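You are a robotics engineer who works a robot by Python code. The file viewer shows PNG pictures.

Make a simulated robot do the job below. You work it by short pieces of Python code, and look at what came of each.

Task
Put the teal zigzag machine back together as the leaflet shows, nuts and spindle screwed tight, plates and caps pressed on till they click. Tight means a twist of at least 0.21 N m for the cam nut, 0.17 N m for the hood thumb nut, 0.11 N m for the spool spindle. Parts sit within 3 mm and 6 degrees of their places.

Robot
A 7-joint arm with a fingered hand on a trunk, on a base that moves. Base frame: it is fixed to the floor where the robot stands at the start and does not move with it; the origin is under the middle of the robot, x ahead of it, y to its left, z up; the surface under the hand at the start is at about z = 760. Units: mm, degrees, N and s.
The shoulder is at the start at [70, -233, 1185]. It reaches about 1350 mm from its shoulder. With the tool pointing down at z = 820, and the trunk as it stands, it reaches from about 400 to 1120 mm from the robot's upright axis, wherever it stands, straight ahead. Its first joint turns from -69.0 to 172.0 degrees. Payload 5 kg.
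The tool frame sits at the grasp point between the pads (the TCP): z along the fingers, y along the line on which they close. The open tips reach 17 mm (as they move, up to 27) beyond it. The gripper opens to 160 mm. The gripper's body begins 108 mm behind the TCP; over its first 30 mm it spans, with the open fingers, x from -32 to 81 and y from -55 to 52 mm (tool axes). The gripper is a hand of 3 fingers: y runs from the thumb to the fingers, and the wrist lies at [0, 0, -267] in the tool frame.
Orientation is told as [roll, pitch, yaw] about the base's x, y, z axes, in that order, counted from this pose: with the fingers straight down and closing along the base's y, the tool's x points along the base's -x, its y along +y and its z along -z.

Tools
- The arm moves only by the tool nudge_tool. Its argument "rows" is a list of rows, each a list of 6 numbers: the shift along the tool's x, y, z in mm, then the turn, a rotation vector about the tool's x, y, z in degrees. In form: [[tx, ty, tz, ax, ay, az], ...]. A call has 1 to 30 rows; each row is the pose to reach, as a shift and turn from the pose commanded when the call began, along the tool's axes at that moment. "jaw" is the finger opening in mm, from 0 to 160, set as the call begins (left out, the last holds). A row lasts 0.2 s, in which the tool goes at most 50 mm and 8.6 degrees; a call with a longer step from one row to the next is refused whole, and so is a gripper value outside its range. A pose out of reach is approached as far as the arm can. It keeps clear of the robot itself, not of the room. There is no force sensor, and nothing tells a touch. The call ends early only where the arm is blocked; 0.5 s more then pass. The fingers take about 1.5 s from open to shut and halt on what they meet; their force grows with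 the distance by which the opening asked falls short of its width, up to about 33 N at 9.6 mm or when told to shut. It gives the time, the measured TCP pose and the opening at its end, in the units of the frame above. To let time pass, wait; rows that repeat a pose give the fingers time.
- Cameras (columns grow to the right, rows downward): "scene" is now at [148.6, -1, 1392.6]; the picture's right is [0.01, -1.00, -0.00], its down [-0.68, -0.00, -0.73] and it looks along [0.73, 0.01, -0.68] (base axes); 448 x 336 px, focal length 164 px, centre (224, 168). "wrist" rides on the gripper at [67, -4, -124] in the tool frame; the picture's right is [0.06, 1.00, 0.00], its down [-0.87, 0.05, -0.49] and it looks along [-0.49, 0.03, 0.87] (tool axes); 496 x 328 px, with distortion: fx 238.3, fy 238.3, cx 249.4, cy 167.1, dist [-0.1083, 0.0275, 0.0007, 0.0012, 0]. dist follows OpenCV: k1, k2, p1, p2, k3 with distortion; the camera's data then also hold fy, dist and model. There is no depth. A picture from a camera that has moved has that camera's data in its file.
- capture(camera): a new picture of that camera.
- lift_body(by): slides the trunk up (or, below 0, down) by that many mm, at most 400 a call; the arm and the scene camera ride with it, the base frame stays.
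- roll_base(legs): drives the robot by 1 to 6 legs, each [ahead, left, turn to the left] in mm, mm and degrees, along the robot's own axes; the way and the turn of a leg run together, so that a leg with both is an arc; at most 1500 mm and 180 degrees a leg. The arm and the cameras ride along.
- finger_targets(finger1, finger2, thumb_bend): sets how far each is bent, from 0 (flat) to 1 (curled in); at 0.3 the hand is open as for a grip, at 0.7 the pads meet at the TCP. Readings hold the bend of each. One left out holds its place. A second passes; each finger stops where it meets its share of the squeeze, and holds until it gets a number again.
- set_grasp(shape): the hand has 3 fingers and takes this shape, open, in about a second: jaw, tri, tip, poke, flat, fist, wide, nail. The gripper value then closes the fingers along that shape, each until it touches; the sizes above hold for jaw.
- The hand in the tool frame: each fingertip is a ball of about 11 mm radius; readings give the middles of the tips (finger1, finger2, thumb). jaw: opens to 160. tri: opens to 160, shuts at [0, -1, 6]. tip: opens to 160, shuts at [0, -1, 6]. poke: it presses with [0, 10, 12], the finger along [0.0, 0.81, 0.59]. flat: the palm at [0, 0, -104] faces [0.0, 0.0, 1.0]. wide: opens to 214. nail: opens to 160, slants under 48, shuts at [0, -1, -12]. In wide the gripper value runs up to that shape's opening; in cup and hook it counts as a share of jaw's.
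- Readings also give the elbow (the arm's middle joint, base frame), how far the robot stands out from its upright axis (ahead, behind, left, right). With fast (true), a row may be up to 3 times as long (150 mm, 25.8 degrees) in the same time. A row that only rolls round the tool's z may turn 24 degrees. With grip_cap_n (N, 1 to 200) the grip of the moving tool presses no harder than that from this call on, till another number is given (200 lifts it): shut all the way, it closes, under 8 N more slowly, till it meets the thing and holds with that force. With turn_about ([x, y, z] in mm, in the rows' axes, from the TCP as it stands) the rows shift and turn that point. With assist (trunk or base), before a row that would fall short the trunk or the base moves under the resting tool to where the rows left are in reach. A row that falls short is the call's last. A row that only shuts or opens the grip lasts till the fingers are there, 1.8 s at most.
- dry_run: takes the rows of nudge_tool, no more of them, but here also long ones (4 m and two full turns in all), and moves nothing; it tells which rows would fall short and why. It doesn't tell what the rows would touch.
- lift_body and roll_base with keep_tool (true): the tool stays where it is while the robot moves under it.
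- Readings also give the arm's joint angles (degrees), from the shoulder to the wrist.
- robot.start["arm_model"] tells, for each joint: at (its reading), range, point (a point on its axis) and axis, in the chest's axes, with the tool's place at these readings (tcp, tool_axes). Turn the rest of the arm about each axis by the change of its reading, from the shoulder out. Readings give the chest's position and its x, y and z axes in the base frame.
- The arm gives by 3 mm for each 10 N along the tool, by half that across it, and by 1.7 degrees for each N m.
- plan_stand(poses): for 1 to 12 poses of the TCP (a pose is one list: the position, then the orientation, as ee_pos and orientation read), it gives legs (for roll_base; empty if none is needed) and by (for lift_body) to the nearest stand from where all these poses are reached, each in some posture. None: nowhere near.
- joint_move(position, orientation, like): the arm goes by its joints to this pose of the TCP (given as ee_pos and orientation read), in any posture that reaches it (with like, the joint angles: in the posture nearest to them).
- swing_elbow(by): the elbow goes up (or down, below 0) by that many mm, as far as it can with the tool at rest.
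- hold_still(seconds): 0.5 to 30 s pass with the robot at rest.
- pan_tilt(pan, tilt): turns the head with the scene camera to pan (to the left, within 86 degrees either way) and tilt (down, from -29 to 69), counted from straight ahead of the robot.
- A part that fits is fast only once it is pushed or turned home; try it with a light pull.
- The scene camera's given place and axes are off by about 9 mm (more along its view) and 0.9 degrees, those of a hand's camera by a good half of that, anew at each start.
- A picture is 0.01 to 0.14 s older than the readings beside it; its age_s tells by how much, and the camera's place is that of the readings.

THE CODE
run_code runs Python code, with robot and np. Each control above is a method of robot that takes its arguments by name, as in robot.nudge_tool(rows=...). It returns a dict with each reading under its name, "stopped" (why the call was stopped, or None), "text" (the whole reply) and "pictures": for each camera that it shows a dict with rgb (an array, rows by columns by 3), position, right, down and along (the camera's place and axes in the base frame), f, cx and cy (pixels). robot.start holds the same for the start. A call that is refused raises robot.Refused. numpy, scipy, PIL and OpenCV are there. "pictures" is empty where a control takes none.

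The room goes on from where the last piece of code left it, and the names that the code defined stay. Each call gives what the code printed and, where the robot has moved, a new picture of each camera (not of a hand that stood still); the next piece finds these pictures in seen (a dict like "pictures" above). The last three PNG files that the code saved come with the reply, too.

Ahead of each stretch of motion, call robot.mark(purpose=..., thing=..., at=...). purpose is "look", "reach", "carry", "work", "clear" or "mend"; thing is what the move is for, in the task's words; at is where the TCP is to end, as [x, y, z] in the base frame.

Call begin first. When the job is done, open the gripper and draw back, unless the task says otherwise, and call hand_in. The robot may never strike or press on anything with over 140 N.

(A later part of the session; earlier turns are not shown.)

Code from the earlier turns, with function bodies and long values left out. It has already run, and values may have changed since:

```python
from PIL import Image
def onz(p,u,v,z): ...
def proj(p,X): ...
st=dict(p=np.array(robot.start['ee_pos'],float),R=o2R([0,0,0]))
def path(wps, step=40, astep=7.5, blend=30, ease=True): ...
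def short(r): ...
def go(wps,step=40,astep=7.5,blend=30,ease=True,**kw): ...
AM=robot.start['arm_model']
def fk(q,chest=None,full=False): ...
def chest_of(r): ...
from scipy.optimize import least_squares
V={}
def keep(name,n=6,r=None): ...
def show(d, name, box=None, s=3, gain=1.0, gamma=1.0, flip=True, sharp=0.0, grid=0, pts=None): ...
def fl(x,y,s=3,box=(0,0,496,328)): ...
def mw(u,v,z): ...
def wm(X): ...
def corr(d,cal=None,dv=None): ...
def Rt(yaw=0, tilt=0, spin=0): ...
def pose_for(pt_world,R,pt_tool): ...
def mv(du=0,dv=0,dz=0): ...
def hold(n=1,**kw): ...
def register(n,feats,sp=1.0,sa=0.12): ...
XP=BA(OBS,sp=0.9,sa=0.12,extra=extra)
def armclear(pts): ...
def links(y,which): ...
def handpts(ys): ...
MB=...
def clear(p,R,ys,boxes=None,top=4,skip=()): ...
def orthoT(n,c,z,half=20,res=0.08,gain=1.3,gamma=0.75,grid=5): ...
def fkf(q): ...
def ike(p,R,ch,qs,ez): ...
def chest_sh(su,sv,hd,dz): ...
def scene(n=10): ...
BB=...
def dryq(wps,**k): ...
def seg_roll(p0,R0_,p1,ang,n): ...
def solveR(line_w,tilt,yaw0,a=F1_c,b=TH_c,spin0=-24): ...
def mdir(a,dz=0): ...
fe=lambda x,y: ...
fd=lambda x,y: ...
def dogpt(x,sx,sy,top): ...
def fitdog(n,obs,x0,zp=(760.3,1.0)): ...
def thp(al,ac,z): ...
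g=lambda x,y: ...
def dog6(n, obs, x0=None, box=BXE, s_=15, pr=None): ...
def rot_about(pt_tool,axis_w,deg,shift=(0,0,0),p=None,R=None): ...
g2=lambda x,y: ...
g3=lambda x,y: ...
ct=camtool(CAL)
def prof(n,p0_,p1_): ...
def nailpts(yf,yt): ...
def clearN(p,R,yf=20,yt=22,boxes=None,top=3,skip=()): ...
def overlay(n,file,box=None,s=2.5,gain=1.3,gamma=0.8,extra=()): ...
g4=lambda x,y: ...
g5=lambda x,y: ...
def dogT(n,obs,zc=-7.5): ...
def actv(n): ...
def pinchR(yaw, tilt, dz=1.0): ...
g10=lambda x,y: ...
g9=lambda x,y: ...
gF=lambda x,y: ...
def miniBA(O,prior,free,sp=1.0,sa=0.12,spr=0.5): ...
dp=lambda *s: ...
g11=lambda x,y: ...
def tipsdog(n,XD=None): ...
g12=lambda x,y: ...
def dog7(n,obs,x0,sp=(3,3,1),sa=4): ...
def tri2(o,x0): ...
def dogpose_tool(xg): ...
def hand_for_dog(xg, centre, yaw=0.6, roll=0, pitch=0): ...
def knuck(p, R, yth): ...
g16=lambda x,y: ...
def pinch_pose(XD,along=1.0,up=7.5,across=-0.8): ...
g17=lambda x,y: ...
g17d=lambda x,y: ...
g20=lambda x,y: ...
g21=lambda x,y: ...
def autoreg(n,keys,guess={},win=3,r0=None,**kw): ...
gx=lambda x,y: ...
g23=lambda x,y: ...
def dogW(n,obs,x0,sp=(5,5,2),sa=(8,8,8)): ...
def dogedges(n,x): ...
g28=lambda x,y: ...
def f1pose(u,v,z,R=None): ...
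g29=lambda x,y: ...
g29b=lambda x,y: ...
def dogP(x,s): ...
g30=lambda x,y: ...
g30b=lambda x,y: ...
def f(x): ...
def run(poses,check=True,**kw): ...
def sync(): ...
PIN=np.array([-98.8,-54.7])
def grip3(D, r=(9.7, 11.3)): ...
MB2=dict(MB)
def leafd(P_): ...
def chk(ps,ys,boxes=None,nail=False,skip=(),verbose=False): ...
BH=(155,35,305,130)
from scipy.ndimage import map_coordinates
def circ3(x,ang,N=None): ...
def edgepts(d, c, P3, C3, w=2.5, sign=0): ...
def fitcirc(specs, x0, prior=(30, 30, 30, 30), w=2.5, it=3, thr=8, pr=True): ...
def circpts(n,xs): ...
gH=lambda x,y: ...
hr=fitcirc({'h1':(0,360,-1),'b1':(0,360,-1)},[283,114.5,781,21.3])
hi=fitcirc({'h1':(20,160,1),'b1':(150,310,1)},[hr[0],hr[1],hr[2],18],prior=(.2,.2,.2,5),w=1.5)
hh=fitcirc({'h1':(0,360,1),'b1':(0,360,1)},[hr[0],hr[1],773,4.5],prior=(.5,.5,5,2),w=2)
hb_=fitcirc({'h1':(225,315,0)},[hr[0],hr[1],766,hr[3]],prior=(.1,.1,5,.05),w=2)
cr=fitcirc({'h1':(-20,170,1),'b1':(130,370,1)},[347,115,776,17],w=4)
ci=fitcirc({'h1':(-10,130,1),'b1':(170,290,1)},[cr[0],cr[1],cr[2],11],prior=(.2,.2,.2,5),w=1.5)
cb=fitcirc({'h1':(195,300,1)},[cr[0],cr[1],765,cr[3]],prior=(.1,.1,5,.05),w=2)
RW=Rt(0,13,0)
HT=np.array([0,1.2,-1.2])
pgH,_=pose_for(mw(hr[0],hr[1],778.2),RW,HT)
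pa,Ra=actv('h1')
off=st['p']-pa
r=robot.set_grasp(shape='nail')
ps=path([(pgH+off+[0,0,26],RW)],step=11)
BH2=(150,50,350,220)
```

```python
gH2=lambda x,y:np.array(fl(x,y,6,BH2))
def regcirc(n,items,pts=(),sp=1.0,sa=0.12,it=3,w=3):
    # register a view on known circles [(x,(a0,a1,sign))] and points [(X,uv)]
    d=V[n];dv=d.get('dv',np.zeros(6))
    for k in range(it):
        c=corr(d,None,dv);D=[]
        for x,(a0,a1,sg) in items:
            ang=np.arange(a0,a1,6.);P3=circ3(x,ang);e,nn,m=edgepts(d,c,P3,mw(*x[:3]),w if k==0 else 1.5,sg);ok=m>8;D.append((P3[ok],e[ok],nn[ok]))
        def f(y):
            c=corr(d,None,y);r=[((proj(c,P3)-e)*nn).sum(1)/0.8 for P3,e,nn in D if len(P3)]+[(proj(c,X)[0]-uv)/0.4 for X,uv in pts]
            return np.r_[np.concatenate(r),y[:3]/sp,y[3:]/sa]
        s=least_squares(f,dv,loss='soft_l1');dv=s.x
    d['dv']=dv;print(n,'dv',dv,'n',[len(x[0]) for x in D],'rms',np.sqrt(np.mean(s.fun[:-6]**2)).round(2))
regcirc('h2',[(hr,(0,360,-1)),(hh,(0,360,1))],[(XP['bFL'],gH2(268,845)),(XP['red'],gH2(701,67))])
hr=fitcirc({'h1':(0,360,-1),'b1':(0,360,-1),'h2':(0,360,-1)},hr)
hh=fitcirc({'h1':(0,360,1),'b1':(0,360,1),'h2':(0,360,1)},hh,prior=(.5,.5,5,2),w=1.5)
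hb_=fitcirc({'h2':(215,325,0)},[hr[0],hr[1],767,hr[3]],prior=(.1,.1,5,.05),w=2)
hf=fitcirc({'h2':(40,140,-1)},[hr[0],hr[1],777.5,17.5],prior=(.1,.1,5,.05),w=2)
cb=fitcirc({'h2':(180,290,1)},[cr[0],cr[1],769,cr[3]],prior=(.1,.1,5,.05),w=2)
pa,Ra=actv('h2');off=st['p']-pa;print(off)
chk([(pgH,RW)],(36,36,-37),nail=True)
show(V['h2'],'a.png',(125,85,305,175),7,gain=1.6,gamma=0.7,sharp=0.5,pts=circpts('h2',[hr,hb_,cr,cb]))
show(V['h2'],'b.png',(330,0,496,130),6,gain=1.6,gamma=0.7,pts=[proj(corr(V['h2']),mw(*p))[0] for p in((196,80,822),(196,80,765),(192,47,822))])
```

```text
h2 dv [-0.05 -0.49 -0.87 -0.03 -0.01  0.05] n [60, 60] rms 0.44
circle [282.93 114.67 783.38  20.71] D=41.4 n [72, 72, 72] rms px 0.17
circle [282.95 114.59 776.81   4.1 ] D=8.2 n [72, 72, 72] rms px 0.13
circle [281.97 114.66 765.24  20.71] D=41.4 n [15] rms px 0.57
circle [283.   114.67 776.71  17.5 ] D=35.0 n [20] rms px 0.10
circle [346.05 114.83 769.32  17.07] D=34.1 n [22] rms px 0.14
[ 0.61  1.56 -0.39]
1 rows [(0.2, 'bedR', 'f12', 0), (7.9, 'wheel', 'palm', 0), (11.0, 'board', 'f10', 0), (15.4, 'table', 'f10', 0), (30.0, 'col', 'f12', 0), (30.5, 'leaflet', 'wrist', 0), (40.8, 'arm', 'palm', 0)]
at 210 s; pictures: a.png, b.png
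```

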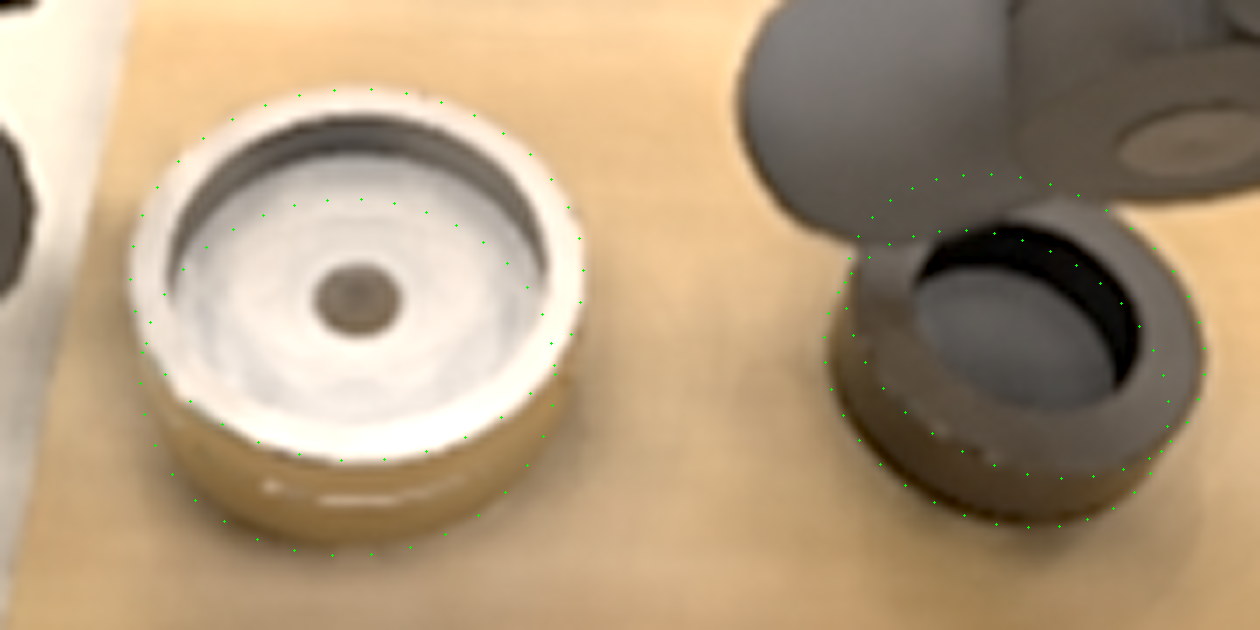

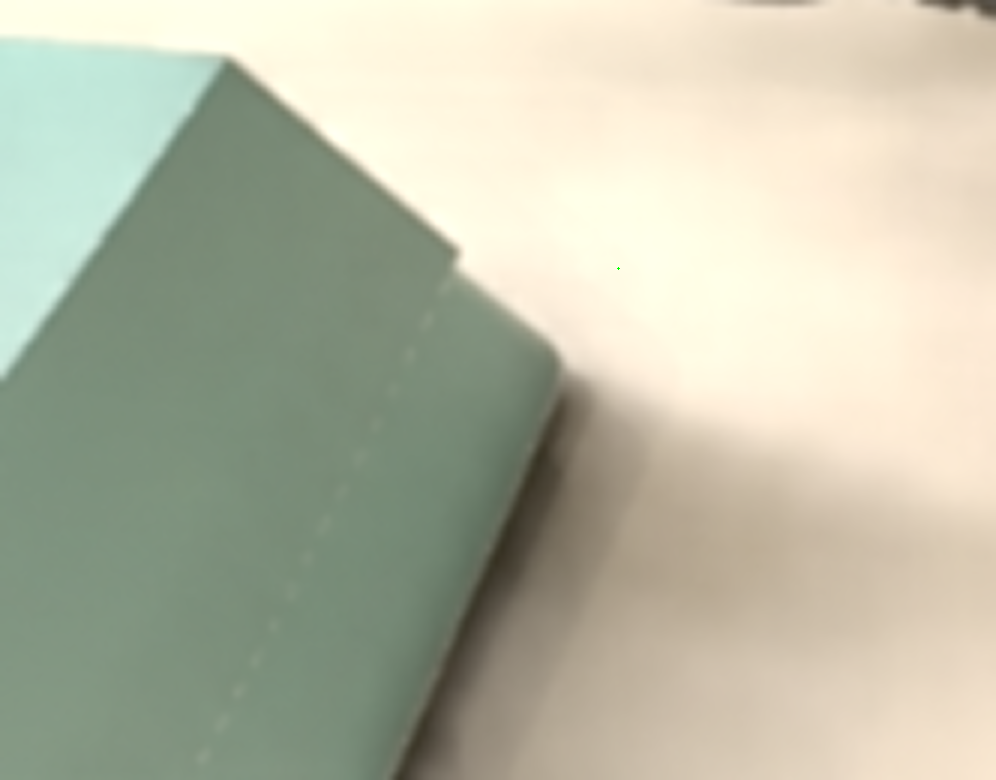

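```python
print('bed corner',wm(onz(corr(V['h2']),*fl(228,58,6,(330,0,496,130)),821.9)))
ims=[];FB={}
for n in('b1','h1','h2','n6'):
    uv=proj(corr(V[n]),mw(254,81,766))[0]
    if not(20<uv[0]<470 and 12<uv[1]<300): continue
    b=(int(uv[0])-14,int(uv[1])-10,int(uv[0])+10,int(uv[1])+14);FB[n]=b
    show(V[n],'a.png',b,18,gain=1.3,gamma=0.8,sharp=0.8,pts=[proj(corr(V[n]),mw(253.5,80.2,z))[0] for z in(760,765,768)]);ims.append(np.array(Image.open('a.png')));print(n,wm(corr(V[n])['position']).round())
Image.fromarray(np.hstack(ims)).save('a.png')
```

```text
bed corner [195.68  70.87 821.9 ]
b1 [ 378.  176. 1074.]
h1 [283.  26. 981.]
h2 [289.  26. 909.]
at 210 s; pictures: a.png
```

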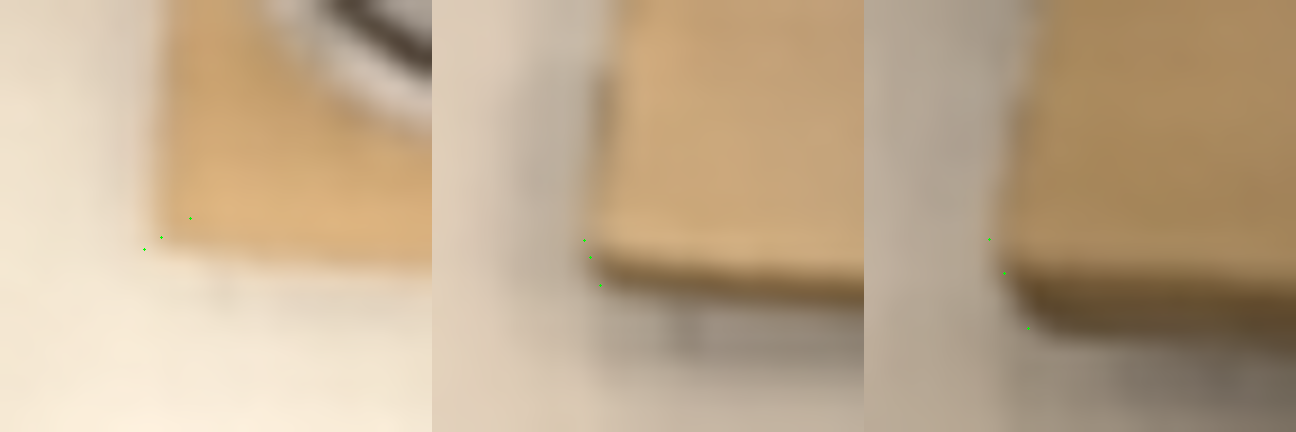

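```python
for k in ('bedL','bedR','bedNL','bedNR','bedB'):
    lo,hi=MB[k];MB[k]=(lo,(hi[0],71.5,hi[2]));MB2[k]=MB[k]
MB2['board']=((253,80,700),(684,391,766))
pgH,_=pose_for(mw(hr[0],hr[1],778.0),RW,HT)
p0=st['p'].copy();dl=pgH+off-p0
run([(p0+dl*np.array([a,a,b]),RW) for a,b in((0.7,0.25),(1,0.6),(1,0.88),(1,1))],grip_cap_n=12)
print(st['r']['fingertips'])
keep('h3',12)
hold(1,jaw=0);print(st['r']['fingertips'],st['r']['bend'])
keep('h4',12);BH4=(165,100,335,225);show(V['h3'],'a.png',BH4,7,gain=1.5,gamma=0.75,sharp=0.5);show(V['h4'],'b.png',BH4,7,gain=1.5,gamma=0.75,sharp=0.5)
```

```text
t=211.3 pos=[694.2, 63.7, 776.3] ori=[-0.1, -12.8, 14.4] w=49.5 stop=None err [-0.42  0.74 -0.14] [-0.14  0.17  0.08]
[[14.9, 34.6, -10.9], [-14.7, 35.0, -10.8], [0.1, -35.9, -12.5]]
t=212.9 pos=[694.1, 63.3, 776.2] ori=[-0.1, -12.9, 14.2] w=31.5 stop=None err [-0.52  0.34 -0.24] [-0.12  0.07 -0.12]
[[14.4, 26.6, -10.4], [-15.1, 25.9, -10.8], [0.4, -28.6, -12.7]] [0.67, 0.67, 0.52]
at 213 s; pictures: scene, wrist, a.png, b.png
```

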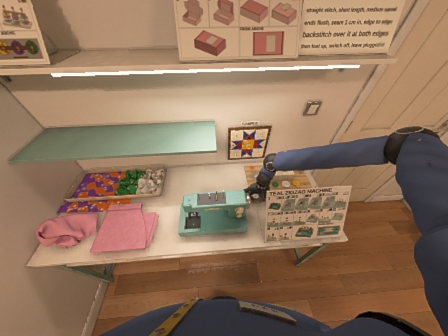

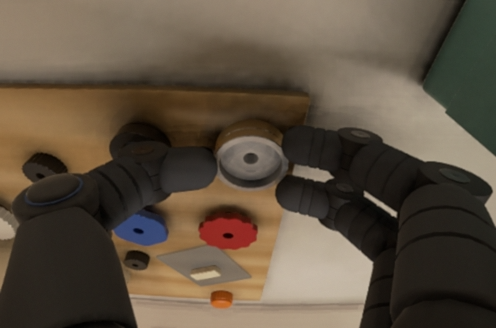

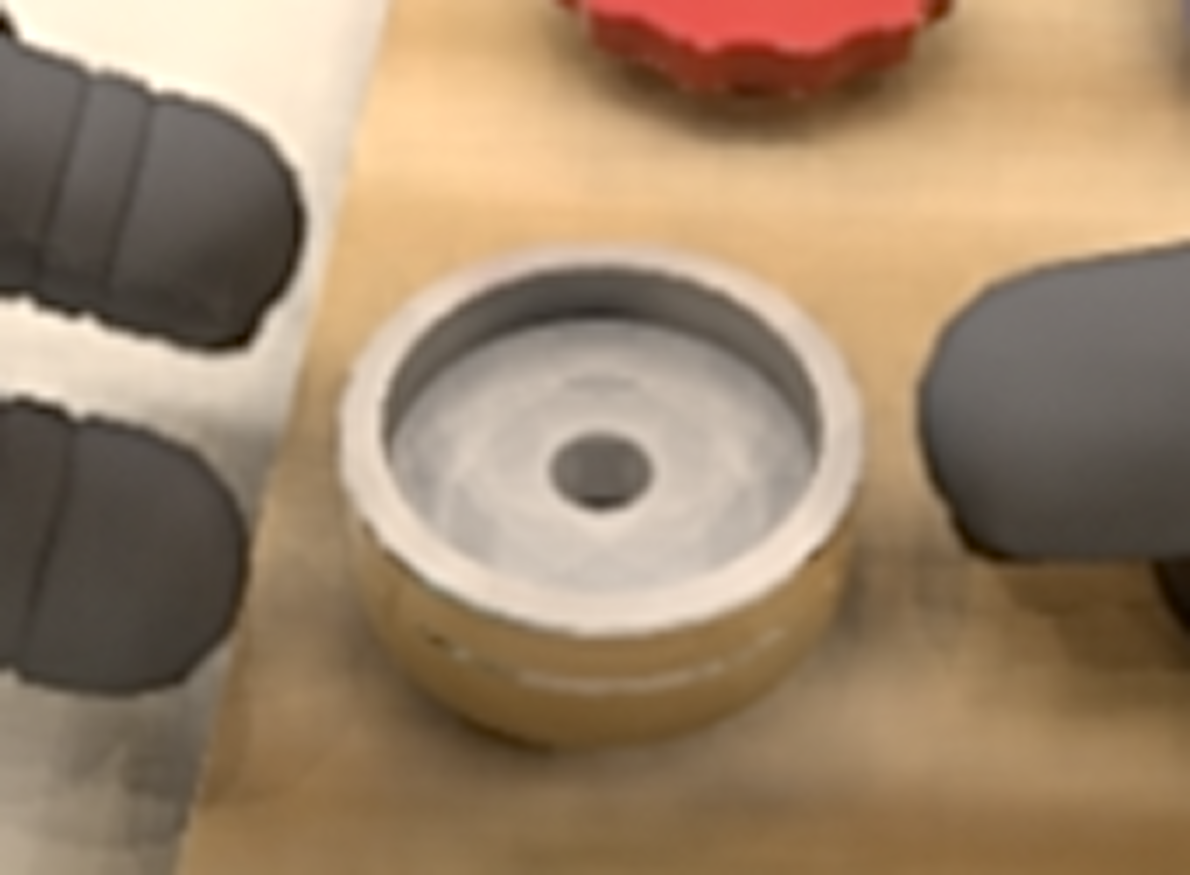

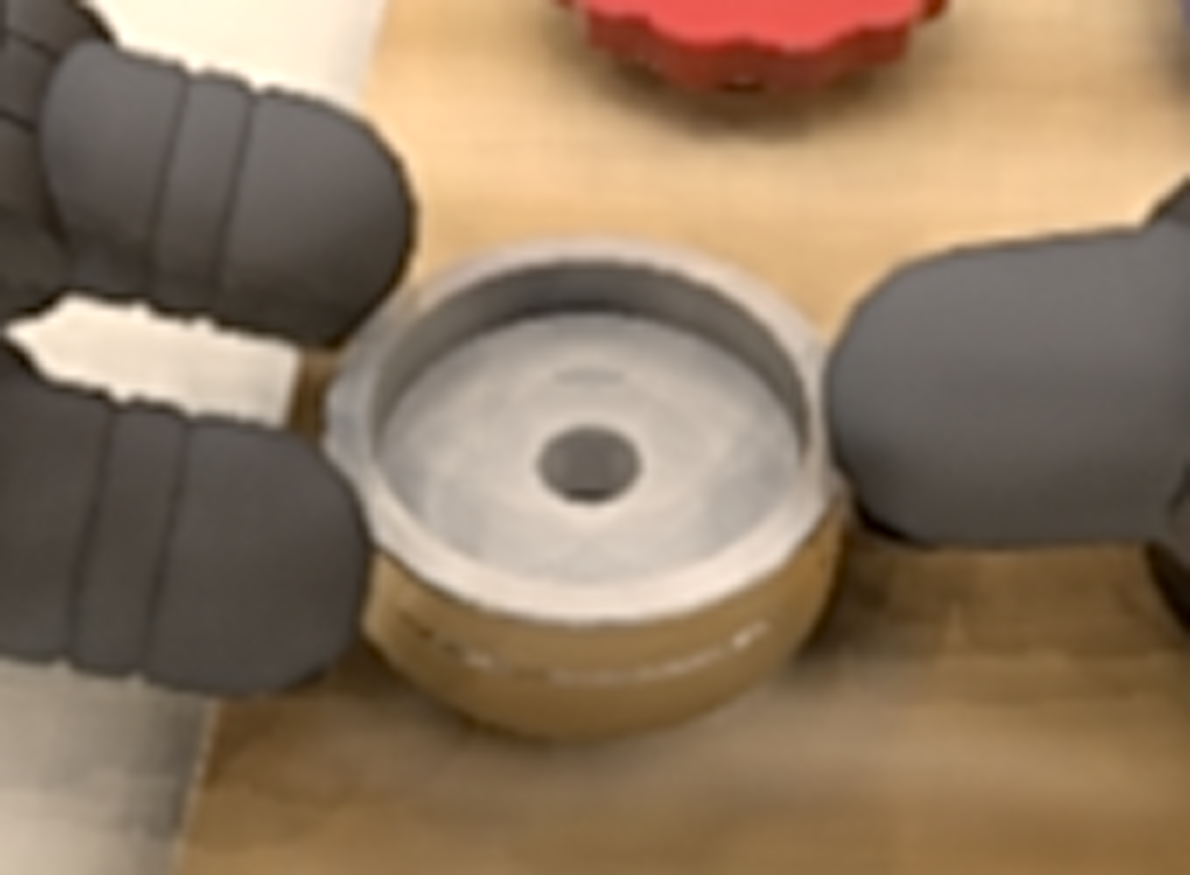

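```python
def fitcircT(n,x0,Rplane,spec,prior=(5,5,1.5,0.1),w=4,it=3,thr=8,tilt=False):
    # circle in the TOOL frame; Rplane: axes of its plane (cols e1,e2,up) in the tool frame; x=(a,b,h,r) along those axes
    d=V[n];x=np.array(x0,float)
    def pts(y,ang):
        ang=np.radians(ang);return (Rplane@np.array([y[0]+y[3]*np.cos(ang),y[1]+y[3]*np.sin(ang),y[2]+0*ang])).T
    for k in range(it):
        D=[]
        for a0,a1,sg in spec:
            ang=np.arange(a0,a1,4.);e,nn,m=edgepts(d,ct,pts(x,ang),Rplane@x[:3],w if k==0 else 1.5,sg);ok=m>thr;D.append((ang[ok],e[ok],nn[ok]))
        s=least_squares(lambda y:np.r_[np.concatenate([((proj(ct,pts(y,a))-e)*nn).sum(1)/0.3 for a,e,nn in D if len(a)]),(y-np.array(x0))/np.array(prior)],x,loss='soft_l1');x=s.x
    print(n,'circle',x.round(2),'n',[len(q[0]) for q in D],'rms %.2f'%(0.3*np.sqrt(np.mean(s.fun[:-4]**2))),'tool',(Rplane@x[:3]).round(2));return x
Mw=np.array([mv(1,0,0),mv(0,1,0),mv(0,0,1)]);RP=RW.T@Mw.T
x0=np.r_[RP.T@HT+[0,0,5.4],20.71]
for n in('h3','h4'):
    x=fitcircT(n,x0,RP,[(40,140,-1),(230,310,-1)]);xi=fitcircT(n,np.r_[x[:3],17.5],RP,[(20,160,1)],prior=(1,1,1,.1),w=2);xh=fitcircT(n,np.r_[x[:2],x[2]-6.6,4.1],RP,[(0,360,1)],prior=(1,1,.3,.2),w=2)
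    for t in V[n]['tips']:
        m=RP.T@t-x[:3];print('   tip radial',(np.hypot(m[0],m[1])-20.71).round(1),'above rim',m[2].round(1),'dist',np.hypot(np.hypot(m[0],m[1])-20.71,max(m[2],0)).round(1))
```

```text
h3 circle [ 0.03 -0.06  6.4  20.71] n [25, 20] rms 0.23 tool [-1.38 -0.03 -6.25]
h3 circle [-0.14  0.09  6.43 17.49] n [35] rms 0.07 tool [-1.53  0.14 -6.25]
h3 circle [-0.18 -0.24 -0.2   4.23] n [90] rms 0.07 tool [0.28 0.18 0.14]
   tip radial 17.8 above rim 0.9 dist 17.8
   tip radial 16.3 above rim 7.4 dist 17.9
   tip radial 15.3 above rim 5.8 dist 16.3
h4 circle [-1.11  0.82  6.29 20.7 ] n [22, 20] rms 0.21 tool [-2.21  1.11 -5.94]
h4 circle [-1.21  0.6   6.61 17.53] n [35] rms 0.09 tool [-2.07  1.21 -6.31]
h4 circle [-1.2   0.56 -0.32  4.25] n [90] rms 0.08 tool [-0.48  1.2   0.44]
   tip radial 10.0 above rim 0.6 dist 10.1
   tip radial 6.6 above rim 7.6 dist 10.1
   tip radial 9.3 above rim 6.0 dist 11.0
at 213 s; pictures: none, as the robot has not moved
```

```python
p0=st['p'].copy()
run([(p0+mv(0,0.4,-dz),RW) for dz in(0,2,5,7,7.3)],jaw=44,grip_cap_n=15)
hold(1,jaw=0);print(st['r']['fingertips'],st['r']['bend'])
keep('h5',12);show(V['h5'],'b.png',BH4,7,gain=1.5,gamma=0.75,sharp=0.5)
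x0=np.r_[x[:2],x[2]+7,20.71]
x=fitcircT('h5',x0,RP,[(50,130,-1),(240,300,-1)]);xi=fitcircT('h5',np.r_[x[:3],17.5],RP,[(20,160,1)],prior=(1,1,1,.1),w=2);xh=fitcircT('h5',np.r_[xi[:2],xi[2]-6.7,4.2],RP,[(0,360,1)],prior=(1,1,.5,.2),w=2)
for t in V['h5']['tips']:
    m=RP.T@t-xi[:3];print('   tip radial',(np.hypot(m[0],m[1])-20.71).round(1),'above rim',m[2].round(1))
```

```text
t=214.9 pos=[693.9, 63.0, 773.8] ori=[-0.8, -12.9, 14.4] w=42.2 stop=None err [-1.1  -0.06  4.66] [-0.78 -0.1  -0.08]
t=216.2 pos=[694.6, 63.0, 771.7] ori=[-0.5, -12.9, 14.3] w=32.6 stop=None err [-0.4  -0.06  2.56] [-0.5  -0.02 -0.11]
[[14.3, 26.2, -12.1], [-15.1, 27.0, -12.1], [-0.1, -27.8, -14.3]] [0.67, 0.67, 0.52]
h5 circle [-1.39  0.31 10.37 20.68] n [20, 15] rms 0.37 tool [ -2.63   1.39 -10.04]
h5 circle [-1.8   0.12 10.65 17.52] n [33] rms 0.12 tool [ -2.51   1.8  -10.35]
h5 circle [-1.78  0.01  3.92  4.18] n [90] rms 0.09 tool [-0.9   1.78 -3.82]
   tip radial 8.9 above rim -2.1
   tip radial 7.1 above rim 4.5
   tip radial 9.1 above rim 3.3
at 216 s; pictures: scene, wrist, b.png
```

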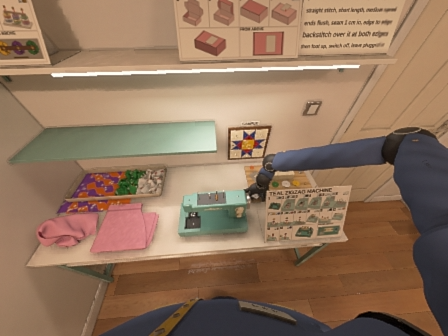

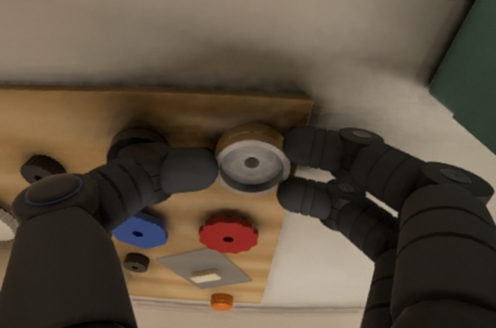

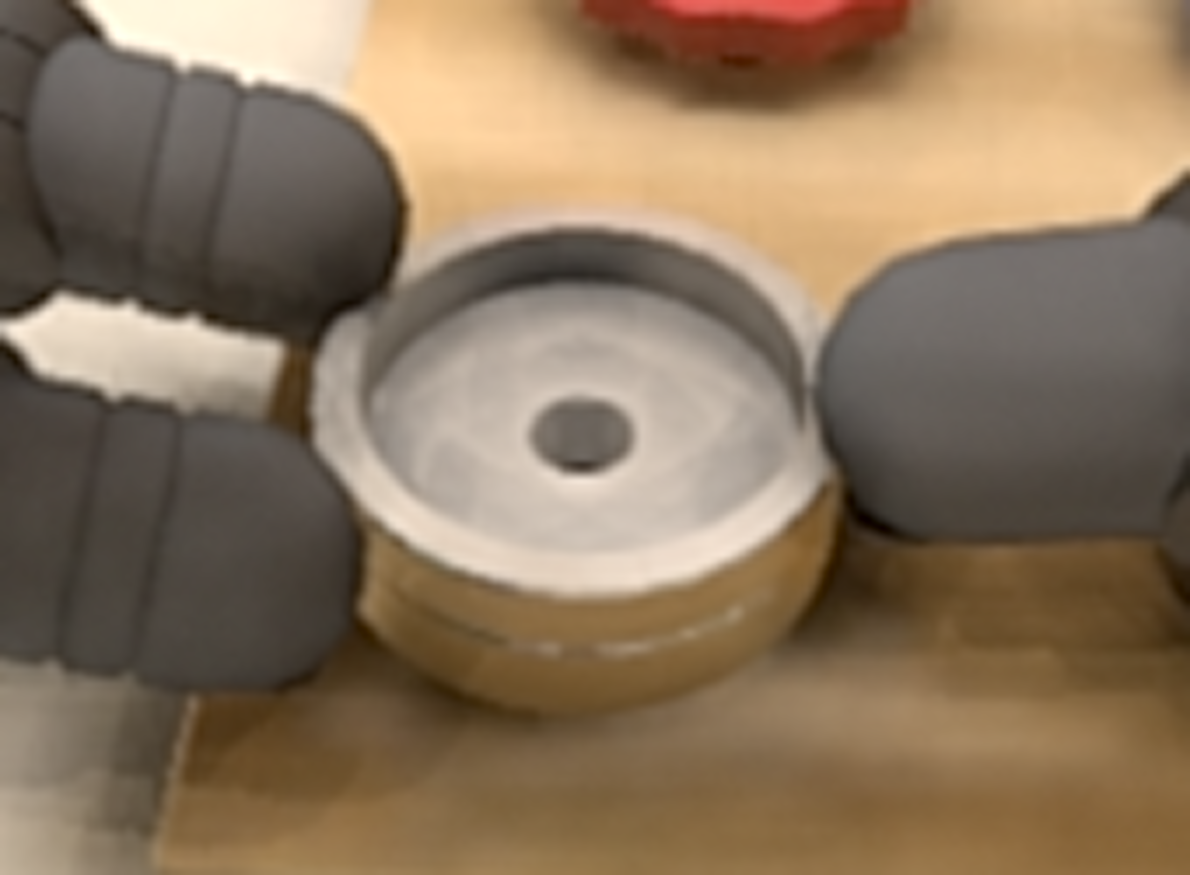

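```python
PARTS={'case':((329,98,766),(363,132,779)),'red':((272,169,766),(320,217,781.5)),'blue':((343,168,766),(393,218,781.5)),'green':((411,172,766),(459,220,781.5)),'gear':((479,164,766),(537,222,783)),'yellow':((550,170,766),(600,220,781.5)),'nut1':((408,124,766),(434,150,779)),'nut2':((378,250,766),(404,276,779)),'brass':((563,128,766),(593,158,779)),'plate':((494,92,766),(552,140,779)),'bob':((605,94,766),(627,116,777)),'spindle':((643,103,766),(677,137,785)),'spindle2':((655,115,766),(665,125,870)),'peg':((636,183,766),(655,202,776)),'hood':BB['hood'],'handle':BB['handle'],'spool':BB['spool'],'purple':BB['purpleK'],'orange':BB['orange'],'cover':BB['cover'],'chandle':BB['chandle']}
def allb(*drop):
    d=dict(MB2);d.update(PARTS);[d.pop(k,None) for k in drop];return d
HT=np.array([0,1.5,-12.0])   # tool point on the part's axis at the height of the ball centres
for yaw in(30,38,46,60):
    R=Rt(yaw,12,0);p,_=pose_for(mw(hr[0],hr[1],780.0),R,HT);print(yaw,end=' ');chk([(p,R)],(33,33,-34),boxes=allb(),nail=True)
    print('   thumb knuckle to case axis',np.linalg.norm(wm(p+R@np.array([0,-58,-20]))[:2]-cr[:2]).round(1),np.linalg.norm(wm(p+R@np.array([0,-46,-16]))[:2]-cr[:2]).round(1))
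```

```text
30 1 rows [(-3.2, 'case', 'th0', 0), (1.0, 'board', 'f10', 0), (7.0, 'table', 'f10', 0), (8.7, 'bedR', 'f22', 0), (12.9, 'blue', 'th1', 0), (17.9, 'red', 'th1', 0), (18.5, 'wheel', 'f12', 0)]
   thumb knuckle to case axis 30.1 31.4
38 1 rows [(1.0, 'board', 'f10', 0), (2.8, 'case', 'th0', 0), (7.0, 'table', 'f10', 0), (8.3, 'blue', 'th1', 0), (9.6, 'red', 'th1', 0), (11.2, 'bedR', 'f22', 0), (21.3, 'wheel', 'f22', 0)]
   thumb knuckle to case axis 38.3 38.0
46 1 rows [(1.0, 'board', 'f10', 0), (1.7, 'red', 'th1', 0), (7.0, 'table', 'f10', 0), (7.3, 'blue', 'th1', 0), (8.9, 'case', 'th0', 0), (17.6, 'bedR', 'f22', 0), (18.2, 'wheel', 'f22', 0)]
   thumb knuckle to case axis 46.3 44.6
60 1 rows [(-6.3, 'red', 'th1', 0), (1.0, 'board', 'f10', 0), (7.0, 'table', 'f10', 0), (15.3, 'blue', 'th1', 0), (19.1, 'case', 'th0', 0), (20.3, 'wheel', 'f22', 0), (31.4, 'bedR', 'f22', 0)]
   thumb knuckle to case axis 59.8 56.0
at 216 s; pictures: none, as the robot has not moved
```

```python
Rg=Rt(38,12,0);pgH,_=pose_for(mw(hr[0],hr[1],779.8),Rg,HT)
robot.mark(purpose='mend',thing='hook',at=[float(x) for x in pgH])
off=np.array([0.5,0.5,-0.2])
pu,_=pose_for(mw(hr[0],hr[1],789),RW,HT);pv,_=pose_for(mw(hr[0],hr[1],789),Rg,HT)
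run([(st['p']+[0,0,3],RW)],jaw=46)
go([(pu+off,RW),(pv+off,Rg),(pgH+off+[0,0,3],Rg)],step=6,blend=2)
keep('h6',12);show(V['h6'],'b.png',BH4,7,gain=1.5,gamma=0.75,sharp=0.5);print(st['r']['fingertips'])
RP=Rg.T@Mw.T
x=fitcircT('h6',np.r_[RP.T@HT+[0,0,0.6],20.71],RP,[(0,360,-1)]);xi=fitcircT('h6',np.r_[x[:3],17.5],RP,[(60,200,1)],prior=(1,1,1,.1),w=2)
print('axis offset from HT (u,v,z)',x[:3]-RP.T@HT)
```

```text
t=217.0 pos=[694.6, 63.9, 773.5] ori=[-0.3, -12.9, 14.2] w=36.4 stop=None err [-0.4   0.84  1.36] [-0.31  0.02 -0.17]
t=219.2 pos=[696.4, 65.4, 771.3] ori=[0.0, -12.1, 52.1] w=47.1 stop=None err [-0.26  1.35  0.44] [ 0.08 -0.06 -0.2 ]
[[15.6, 33.1, -12.8], [-15.3, 33.1, -12.2], [0.6, -36.0, -11.9]]
h6 circle [-1.29 -2.24 11.7  20.7 ] n [73] rms 0.24 tool [ -1.48   2.39 -11.64]
h6 circle [-1.18 -2.31 11.73 17.51] n [35] rms 0.09 tool [ -1.37   2.35 -11.7 ]
axis offset from HT (u,v,z) [-1.64  0.65 -0.04]
at 219 s; pictures: scene, wrist, b.png
```

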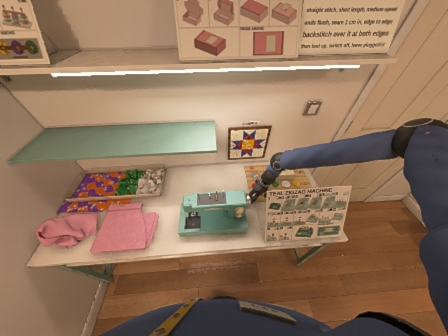

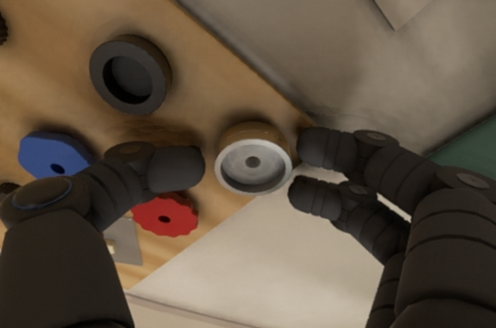

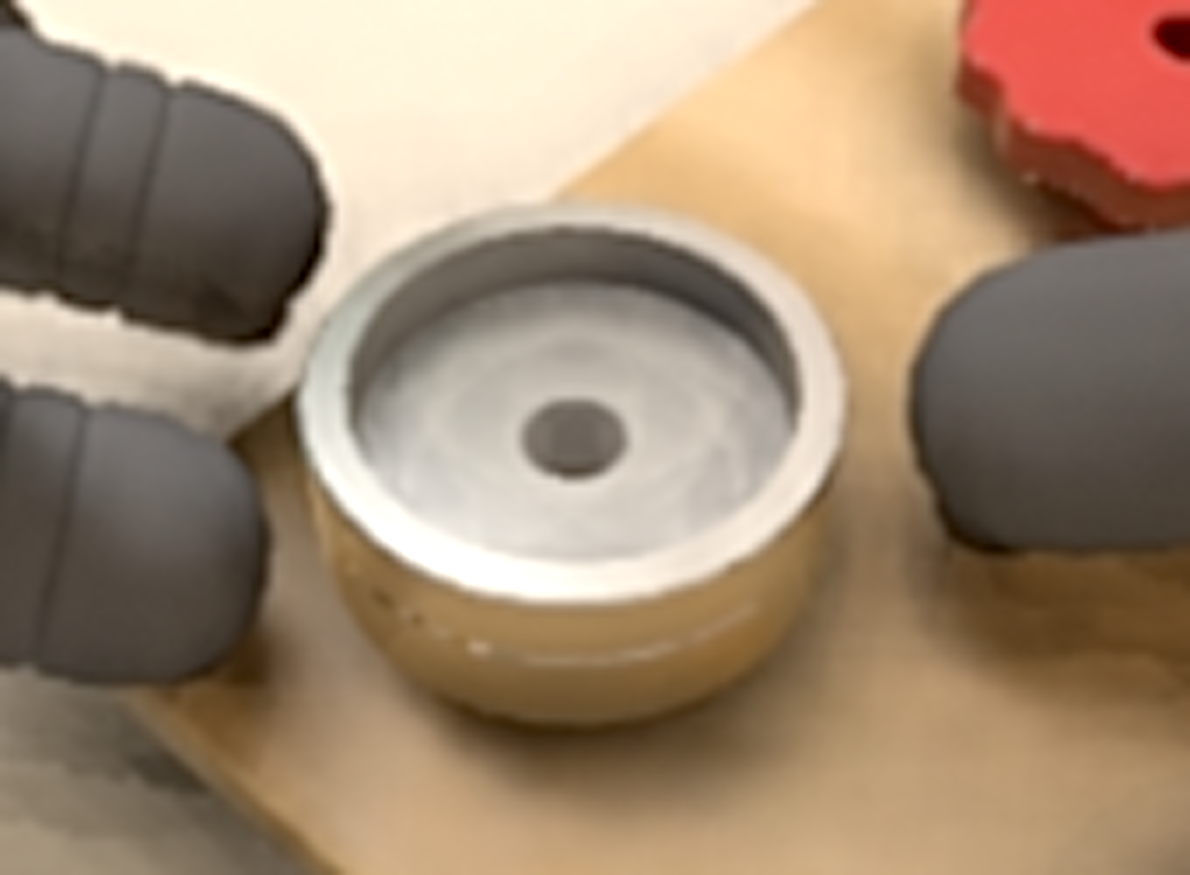

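```python
p0=st['p'].copy()
run([(p0+mv(-1.0,0.5,-2.5),Rg),(p0+mv(-1.3,0.6,-3.6),Rg)],grip_cap_n=18)
hold(1,jaw=0);print(st['r']['fingertips'],st['r']['bend'])
keep('h7',12);show(V['h7'],'b.png',BH4,7,gain=1.5,gamma=0.75,sharp=0.5)
def hookT(n,x0):
    x=fitcircT(n,np.r_[x0[:3],20.71],RP,[(85,175,-1),(275,345,-1)]);xi=fitcircT(n,np.r_[x[:3],17.5],RP,[(60,200,1)],prior=(1,1,1,.1),w=2);xh=fitcircT(n,np.r_[xi[:2],xi[2]-6.7,4.2],RP,[(0,360,1)],prior=(1,1,.3,.2),w=2)
    for t in V[n]['tips']:
        m=RP.T@t-xi[:3];print('   tip radial',(np.hypot(m[0],m[1])-20.71).round(1),'above rim',m[2].round(1))
    return xi
xi=hookT('h7',np.r_[RP.T@HT+[0,0,3.6]])
```

```text
t=219.8 pos=[696.6, 65.2, 769.2] ori=[0.3, -12.1, 52.1] w=47.5 stop=None err [-0.32 -0.25  1.94] [ 0.26  0.17 -0.14]
t=220.9 pos=[696.7, 67.0, 768.7] ori=[0.1, -12.0, 52.0] w=34.9 stop=None err [-0.22  1.55  1.44] [ 0.06  0.08 -0.28]
[[14.5, 25.8, -13.1], [-15.2, 26.4, -11.6], [0.2, -32.3, -12.4]] [0.68, 0.66, 0.5]
h7 circle [ 1.52 -2.19 13.86 20.69] n [14, 18] rms 0.24 tool [ -0.28   0.15 -14.11]
h7 circle [ 1.7  -2.18 13.89 17.51] n [35] rms 0.09 tool [ -0.18   0.01 -14.16]
h7 circle [ 1.75 -2.27  7.18  4.21] n [90] rms 0.11 tool [ 1.32  0.02 -7.62]
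   tip radial 8.7 above rim -4.1
   tip radial 9.8 above rim 0.6
   tip radial 11.6 above rim -1.8
at 221 s; pictures: scene, wrist, b.png
```

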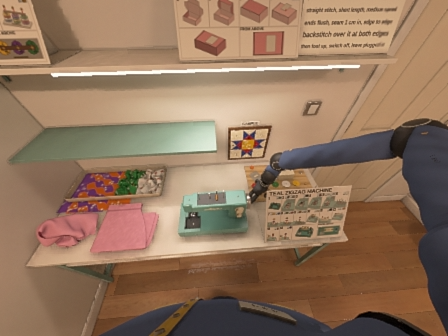

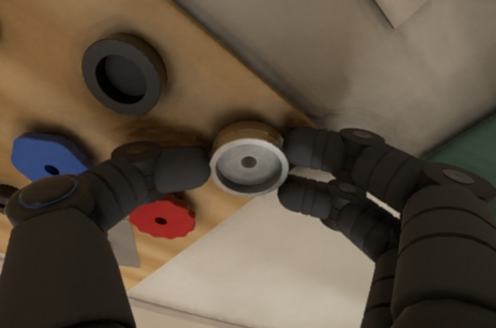

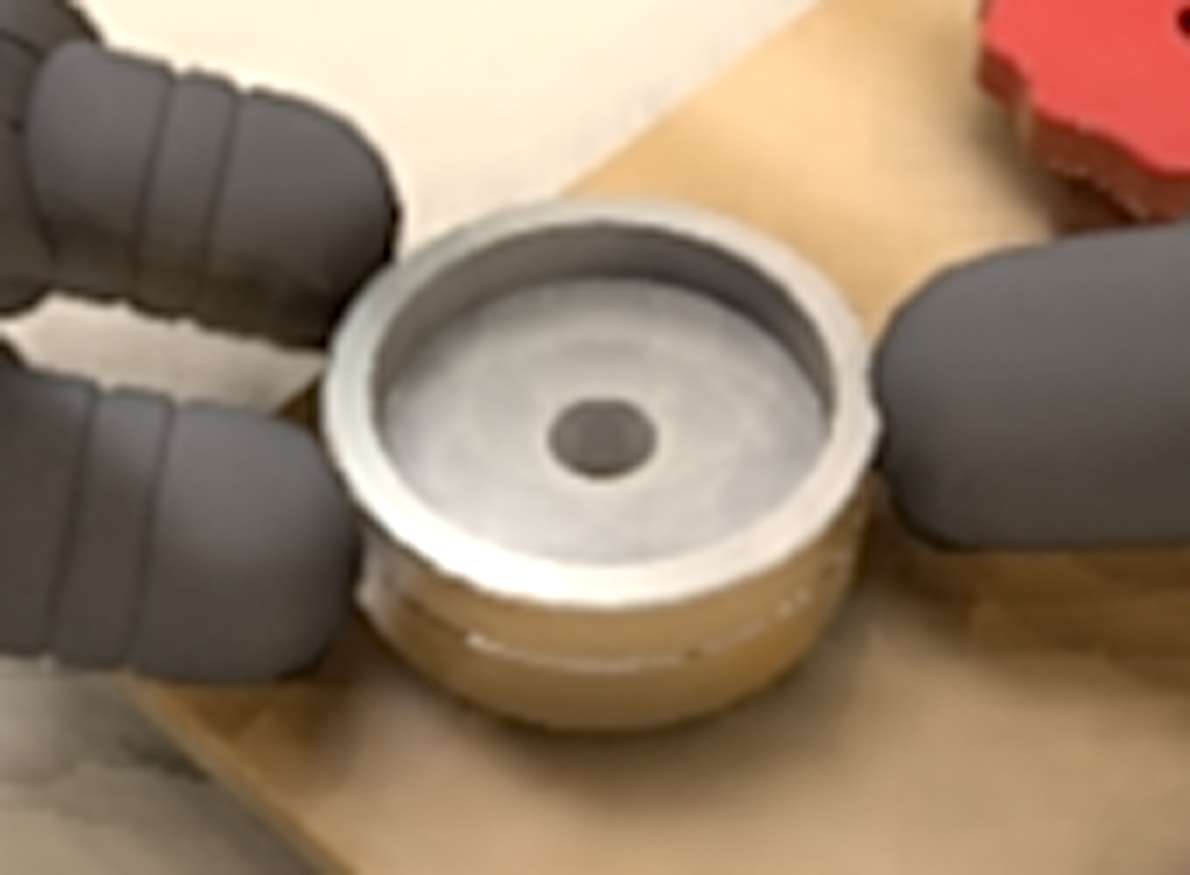

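```python
RWell=Rt(0,12,0)
robot.mark(purpose='carry',thing='hook',at=[float(x) for x in pose_for(mw(*PIN,831.5),RWell,HT)[0]])
p0=st['p'].copy()
run([(p0+mv(a,b,dz),Rg) for a,b,dz in((0,0,2),(0,0,7),(0,1,16),(1,3,25))]);print(st['r']['fingertips'])
keep('h8',12);show(V['h8'],'b.png',BH4,7,gain=1.5,gamma=0.75,sharp=0.5)
xi=hookT('h8',xi)
```

```text
t=222.1 pos=[700.3, 66.8, 791.8] ori=[0.0, -12.3, 52.1] w=31.1 stop=None err [ 0.23  1.57 -0.46] [ 0.24 -0.18 -0.2 ]
[[14.7, 26.3, -11.7], [-14.3, 23.9, -12.0], [-0.7, -28.9, -12.8]]
h8 circle [ 0.03 -3.06 12.36 20.69] n [4, 18] rms 0.32 tool [ -0.19   1.86 -12.59]
h8 circle [ 0.22 -1.46 12.14 17.46] n [30] rms 0.12 tool [ -1.27   0.72 -12.14]
h8 circle [ 0.45 -2.13  5.4   4.24] n [90] rms 0.16 tool [ 0.8   0.96 -5.69]
   tip radial 9.2 above rim -3.7
   tip radial 5.8 above rim 2.6
   tip radial 8.9 above rim 0.5
at 222 s; pictures: scene, wrist, b.png
```

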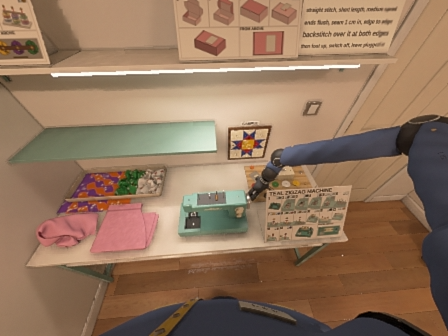

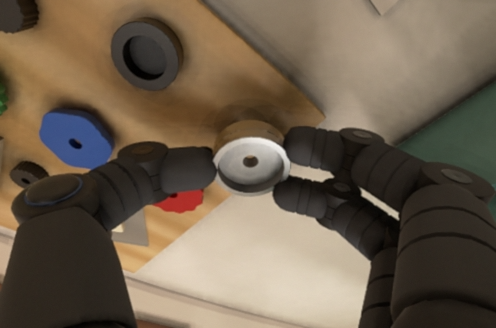

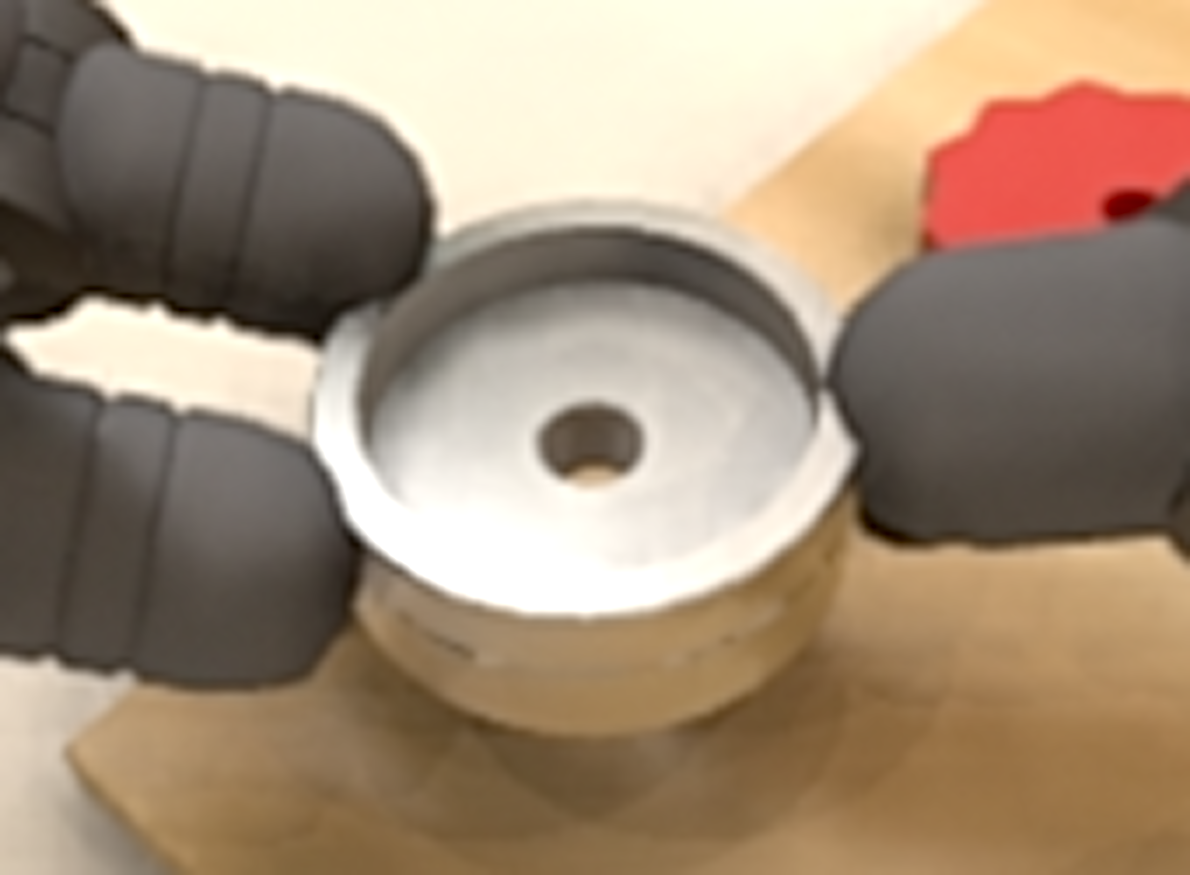

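```python
import inspect
print(MB2); print(PARTS)
show(V['h8'],'a.png',None,2.5,gain=1.2,gamma=0.85)
s=robot.capture(camera='scene')['pictures']['scene']
Image.fromarray(s['rgb']).resize((1344,1008),Image.BICUBIC).save('b.png')
print({k:v for k,v in st['r'].items() if k not in('pictures','text')})
```

```text
{'head': ((-134, -29.5, 880), (-66, 35, 956)), 'arm': ((-89, -42, 903), (192, 47, 956)), 'foot': ((-107.7, -8.5, 837.3), (-90.6, 22, 839.5)), 'needle': ((-102, 0, 840), (-96, 22, 880)), 'bedL': ((-174, -105.5, 760), (-141, 71.5, 821.9)), 'bedR': ((-56.7, -105.5, 760), (196, 71.5, 821.9)), 'bedF': ((-141, -105.5, 760), (-56.7, -90.8, 821.9)), 'bedNL': ((-141, -20.4, 760), (-127.5, 71.5, 821.9)), 'bedNR': ((-71, -20.4, 760), (-56.7, 71.5, 821.9)), 'bedB': ((-128, 25.5, 760), (-71, 71.5, 821.9)), 'ledL': ((-141, -91, 760), (-135.7, -20, 819.5)), 'ledR': ((-62, -91, 760), (-56, -20, 819.5)), 'ledF': ((-141, -91, 760), (-56, -86, 819.5)), 'ledNL': ((-128, -20.4, 760), (-120.7, 26, 819.5)), 'ledNR': ((-77.6, -20.4, 760), (-71, 26, 819.4)), 'floor': ((-141, -91, 760), (-56, 26, 792)), 'socket': ((-110.8, -11, 792), (-87.5, 19.2, 812.4)), 'table': ((-900, -178, 700), (720, 425, 760)), 'col': ((108, -62, 820), (192, 47, 956)), 'clamp': ((-103, 0, 858), (-85, 7, 866)), 'ledB': ((-127, 20.2, 760), (-71, 26, 819.6)), 'dogin': ((-106.5, -7, 808), (-90.8, 14, 821)), 'stud1': ((-54, -2, 950), (-46, 6, 1023)), 'stud2': ((68, 0, 950), (76, 8, 1023)), 'post': ((-5, -4, 950), (9, 10, 1002)), 'sp': ((138, -2, 950), (150, 10, 985)), 'wheel': ((192, -50, 860), (225, 50, 960)), 'board': ((253, 80, 700), (684, 391, 766)), 'frame': ((131, 420, 810), (406, 440, 1090)), 'wall': ((-900, 437, 700), (900, 500, 2000)), 'shelf': ((-900, 197, 1095), (55, 440, 1120))}
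{'case': ((329, 98, 766), (363, 132, 779)), 'red': ((272, 169, 766), (320, 217, 781.5)), 'blue': ((343, 168, 766), (393, 218, 781.5)), 'green': ((411, 172, 766), (459, 220, 781.5)), 'gear': ((479, 164, 766), (537, 222, 783)), 'yellow': ((550, 170, 766), (600, 220, 781.5)), 'nut1': ((408, 124, 766), (434, 150, 779)), 'nut2': ((378, 250, 766), (404, 276, 779)), 'brass': ((563, 128, 766), (593, 158, 779)), 'plate': ((494, 92, 766), (552, 140, 779)), 'bob': ((605, 94, 766), (627, 116, 777)), 'spindle': ((643, 103, 766), (677, 137, 785)), 'spindle2': ((655, 115, 766), (665, 125, 870)), 'peg': ((636, 183, 766), (655, 202, 776)), 'hood': ((415, 240, 760), (572, 316, 821.5)), 'handle': ((468, 268, 820), (520, 288, 838)), 'spool': ((553, 332, 760), (582, 360, 821)), 'purple': ((447, 346, 760), (461, 360, 781)), 'orange': ((293, 353, 760), (321, 381, 780)), 'cover': ((273, 228, 760), (372, 335, 770)), 'chandle': ((305, 268, 760), (340, 296, 782))}
{'stopped': None, 'time_s': 222.1, 'ee_pos': [700.3, 66.8, 791.8], 'orientation': [0.0, -12.3, 52.1], 'gripper_width': 31.1, 'shape': 'nail', 'bend': [0.67, 0.68, 0.52], 'fingertips': [[14.7, 26.3, -11.7], [-14.3, 23.9, -12.0], [-0.7, -28.9, -12.8]], 'joint angles': [82.1, 38.4, -121.4, 98.8, -42.7, -14.9, 13.7], 'elbow': [552.7, -323.7, 1393.9], "joints allow a turn about the tool's z of": [170.0, -190.0], 'trunk travel left (down, up)': [-868.0, 72.0], 'robot x, y, heading': [-57.0, 130.4, 10.2], 'stands out': [799.0, 280.0, 280.0, 662.0], 'chest position': [-51.9, 126.3, 1476.1], 'chest axes': [[0.9846, 0.1745, -0.0046], [-0.1745, 0.9846, 0.004], [0.0052, -0.0032, 1.0]], 'head pan, tilt': [0.0, 47.9]}
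at 222 s; pictures: a.png, b.png
```

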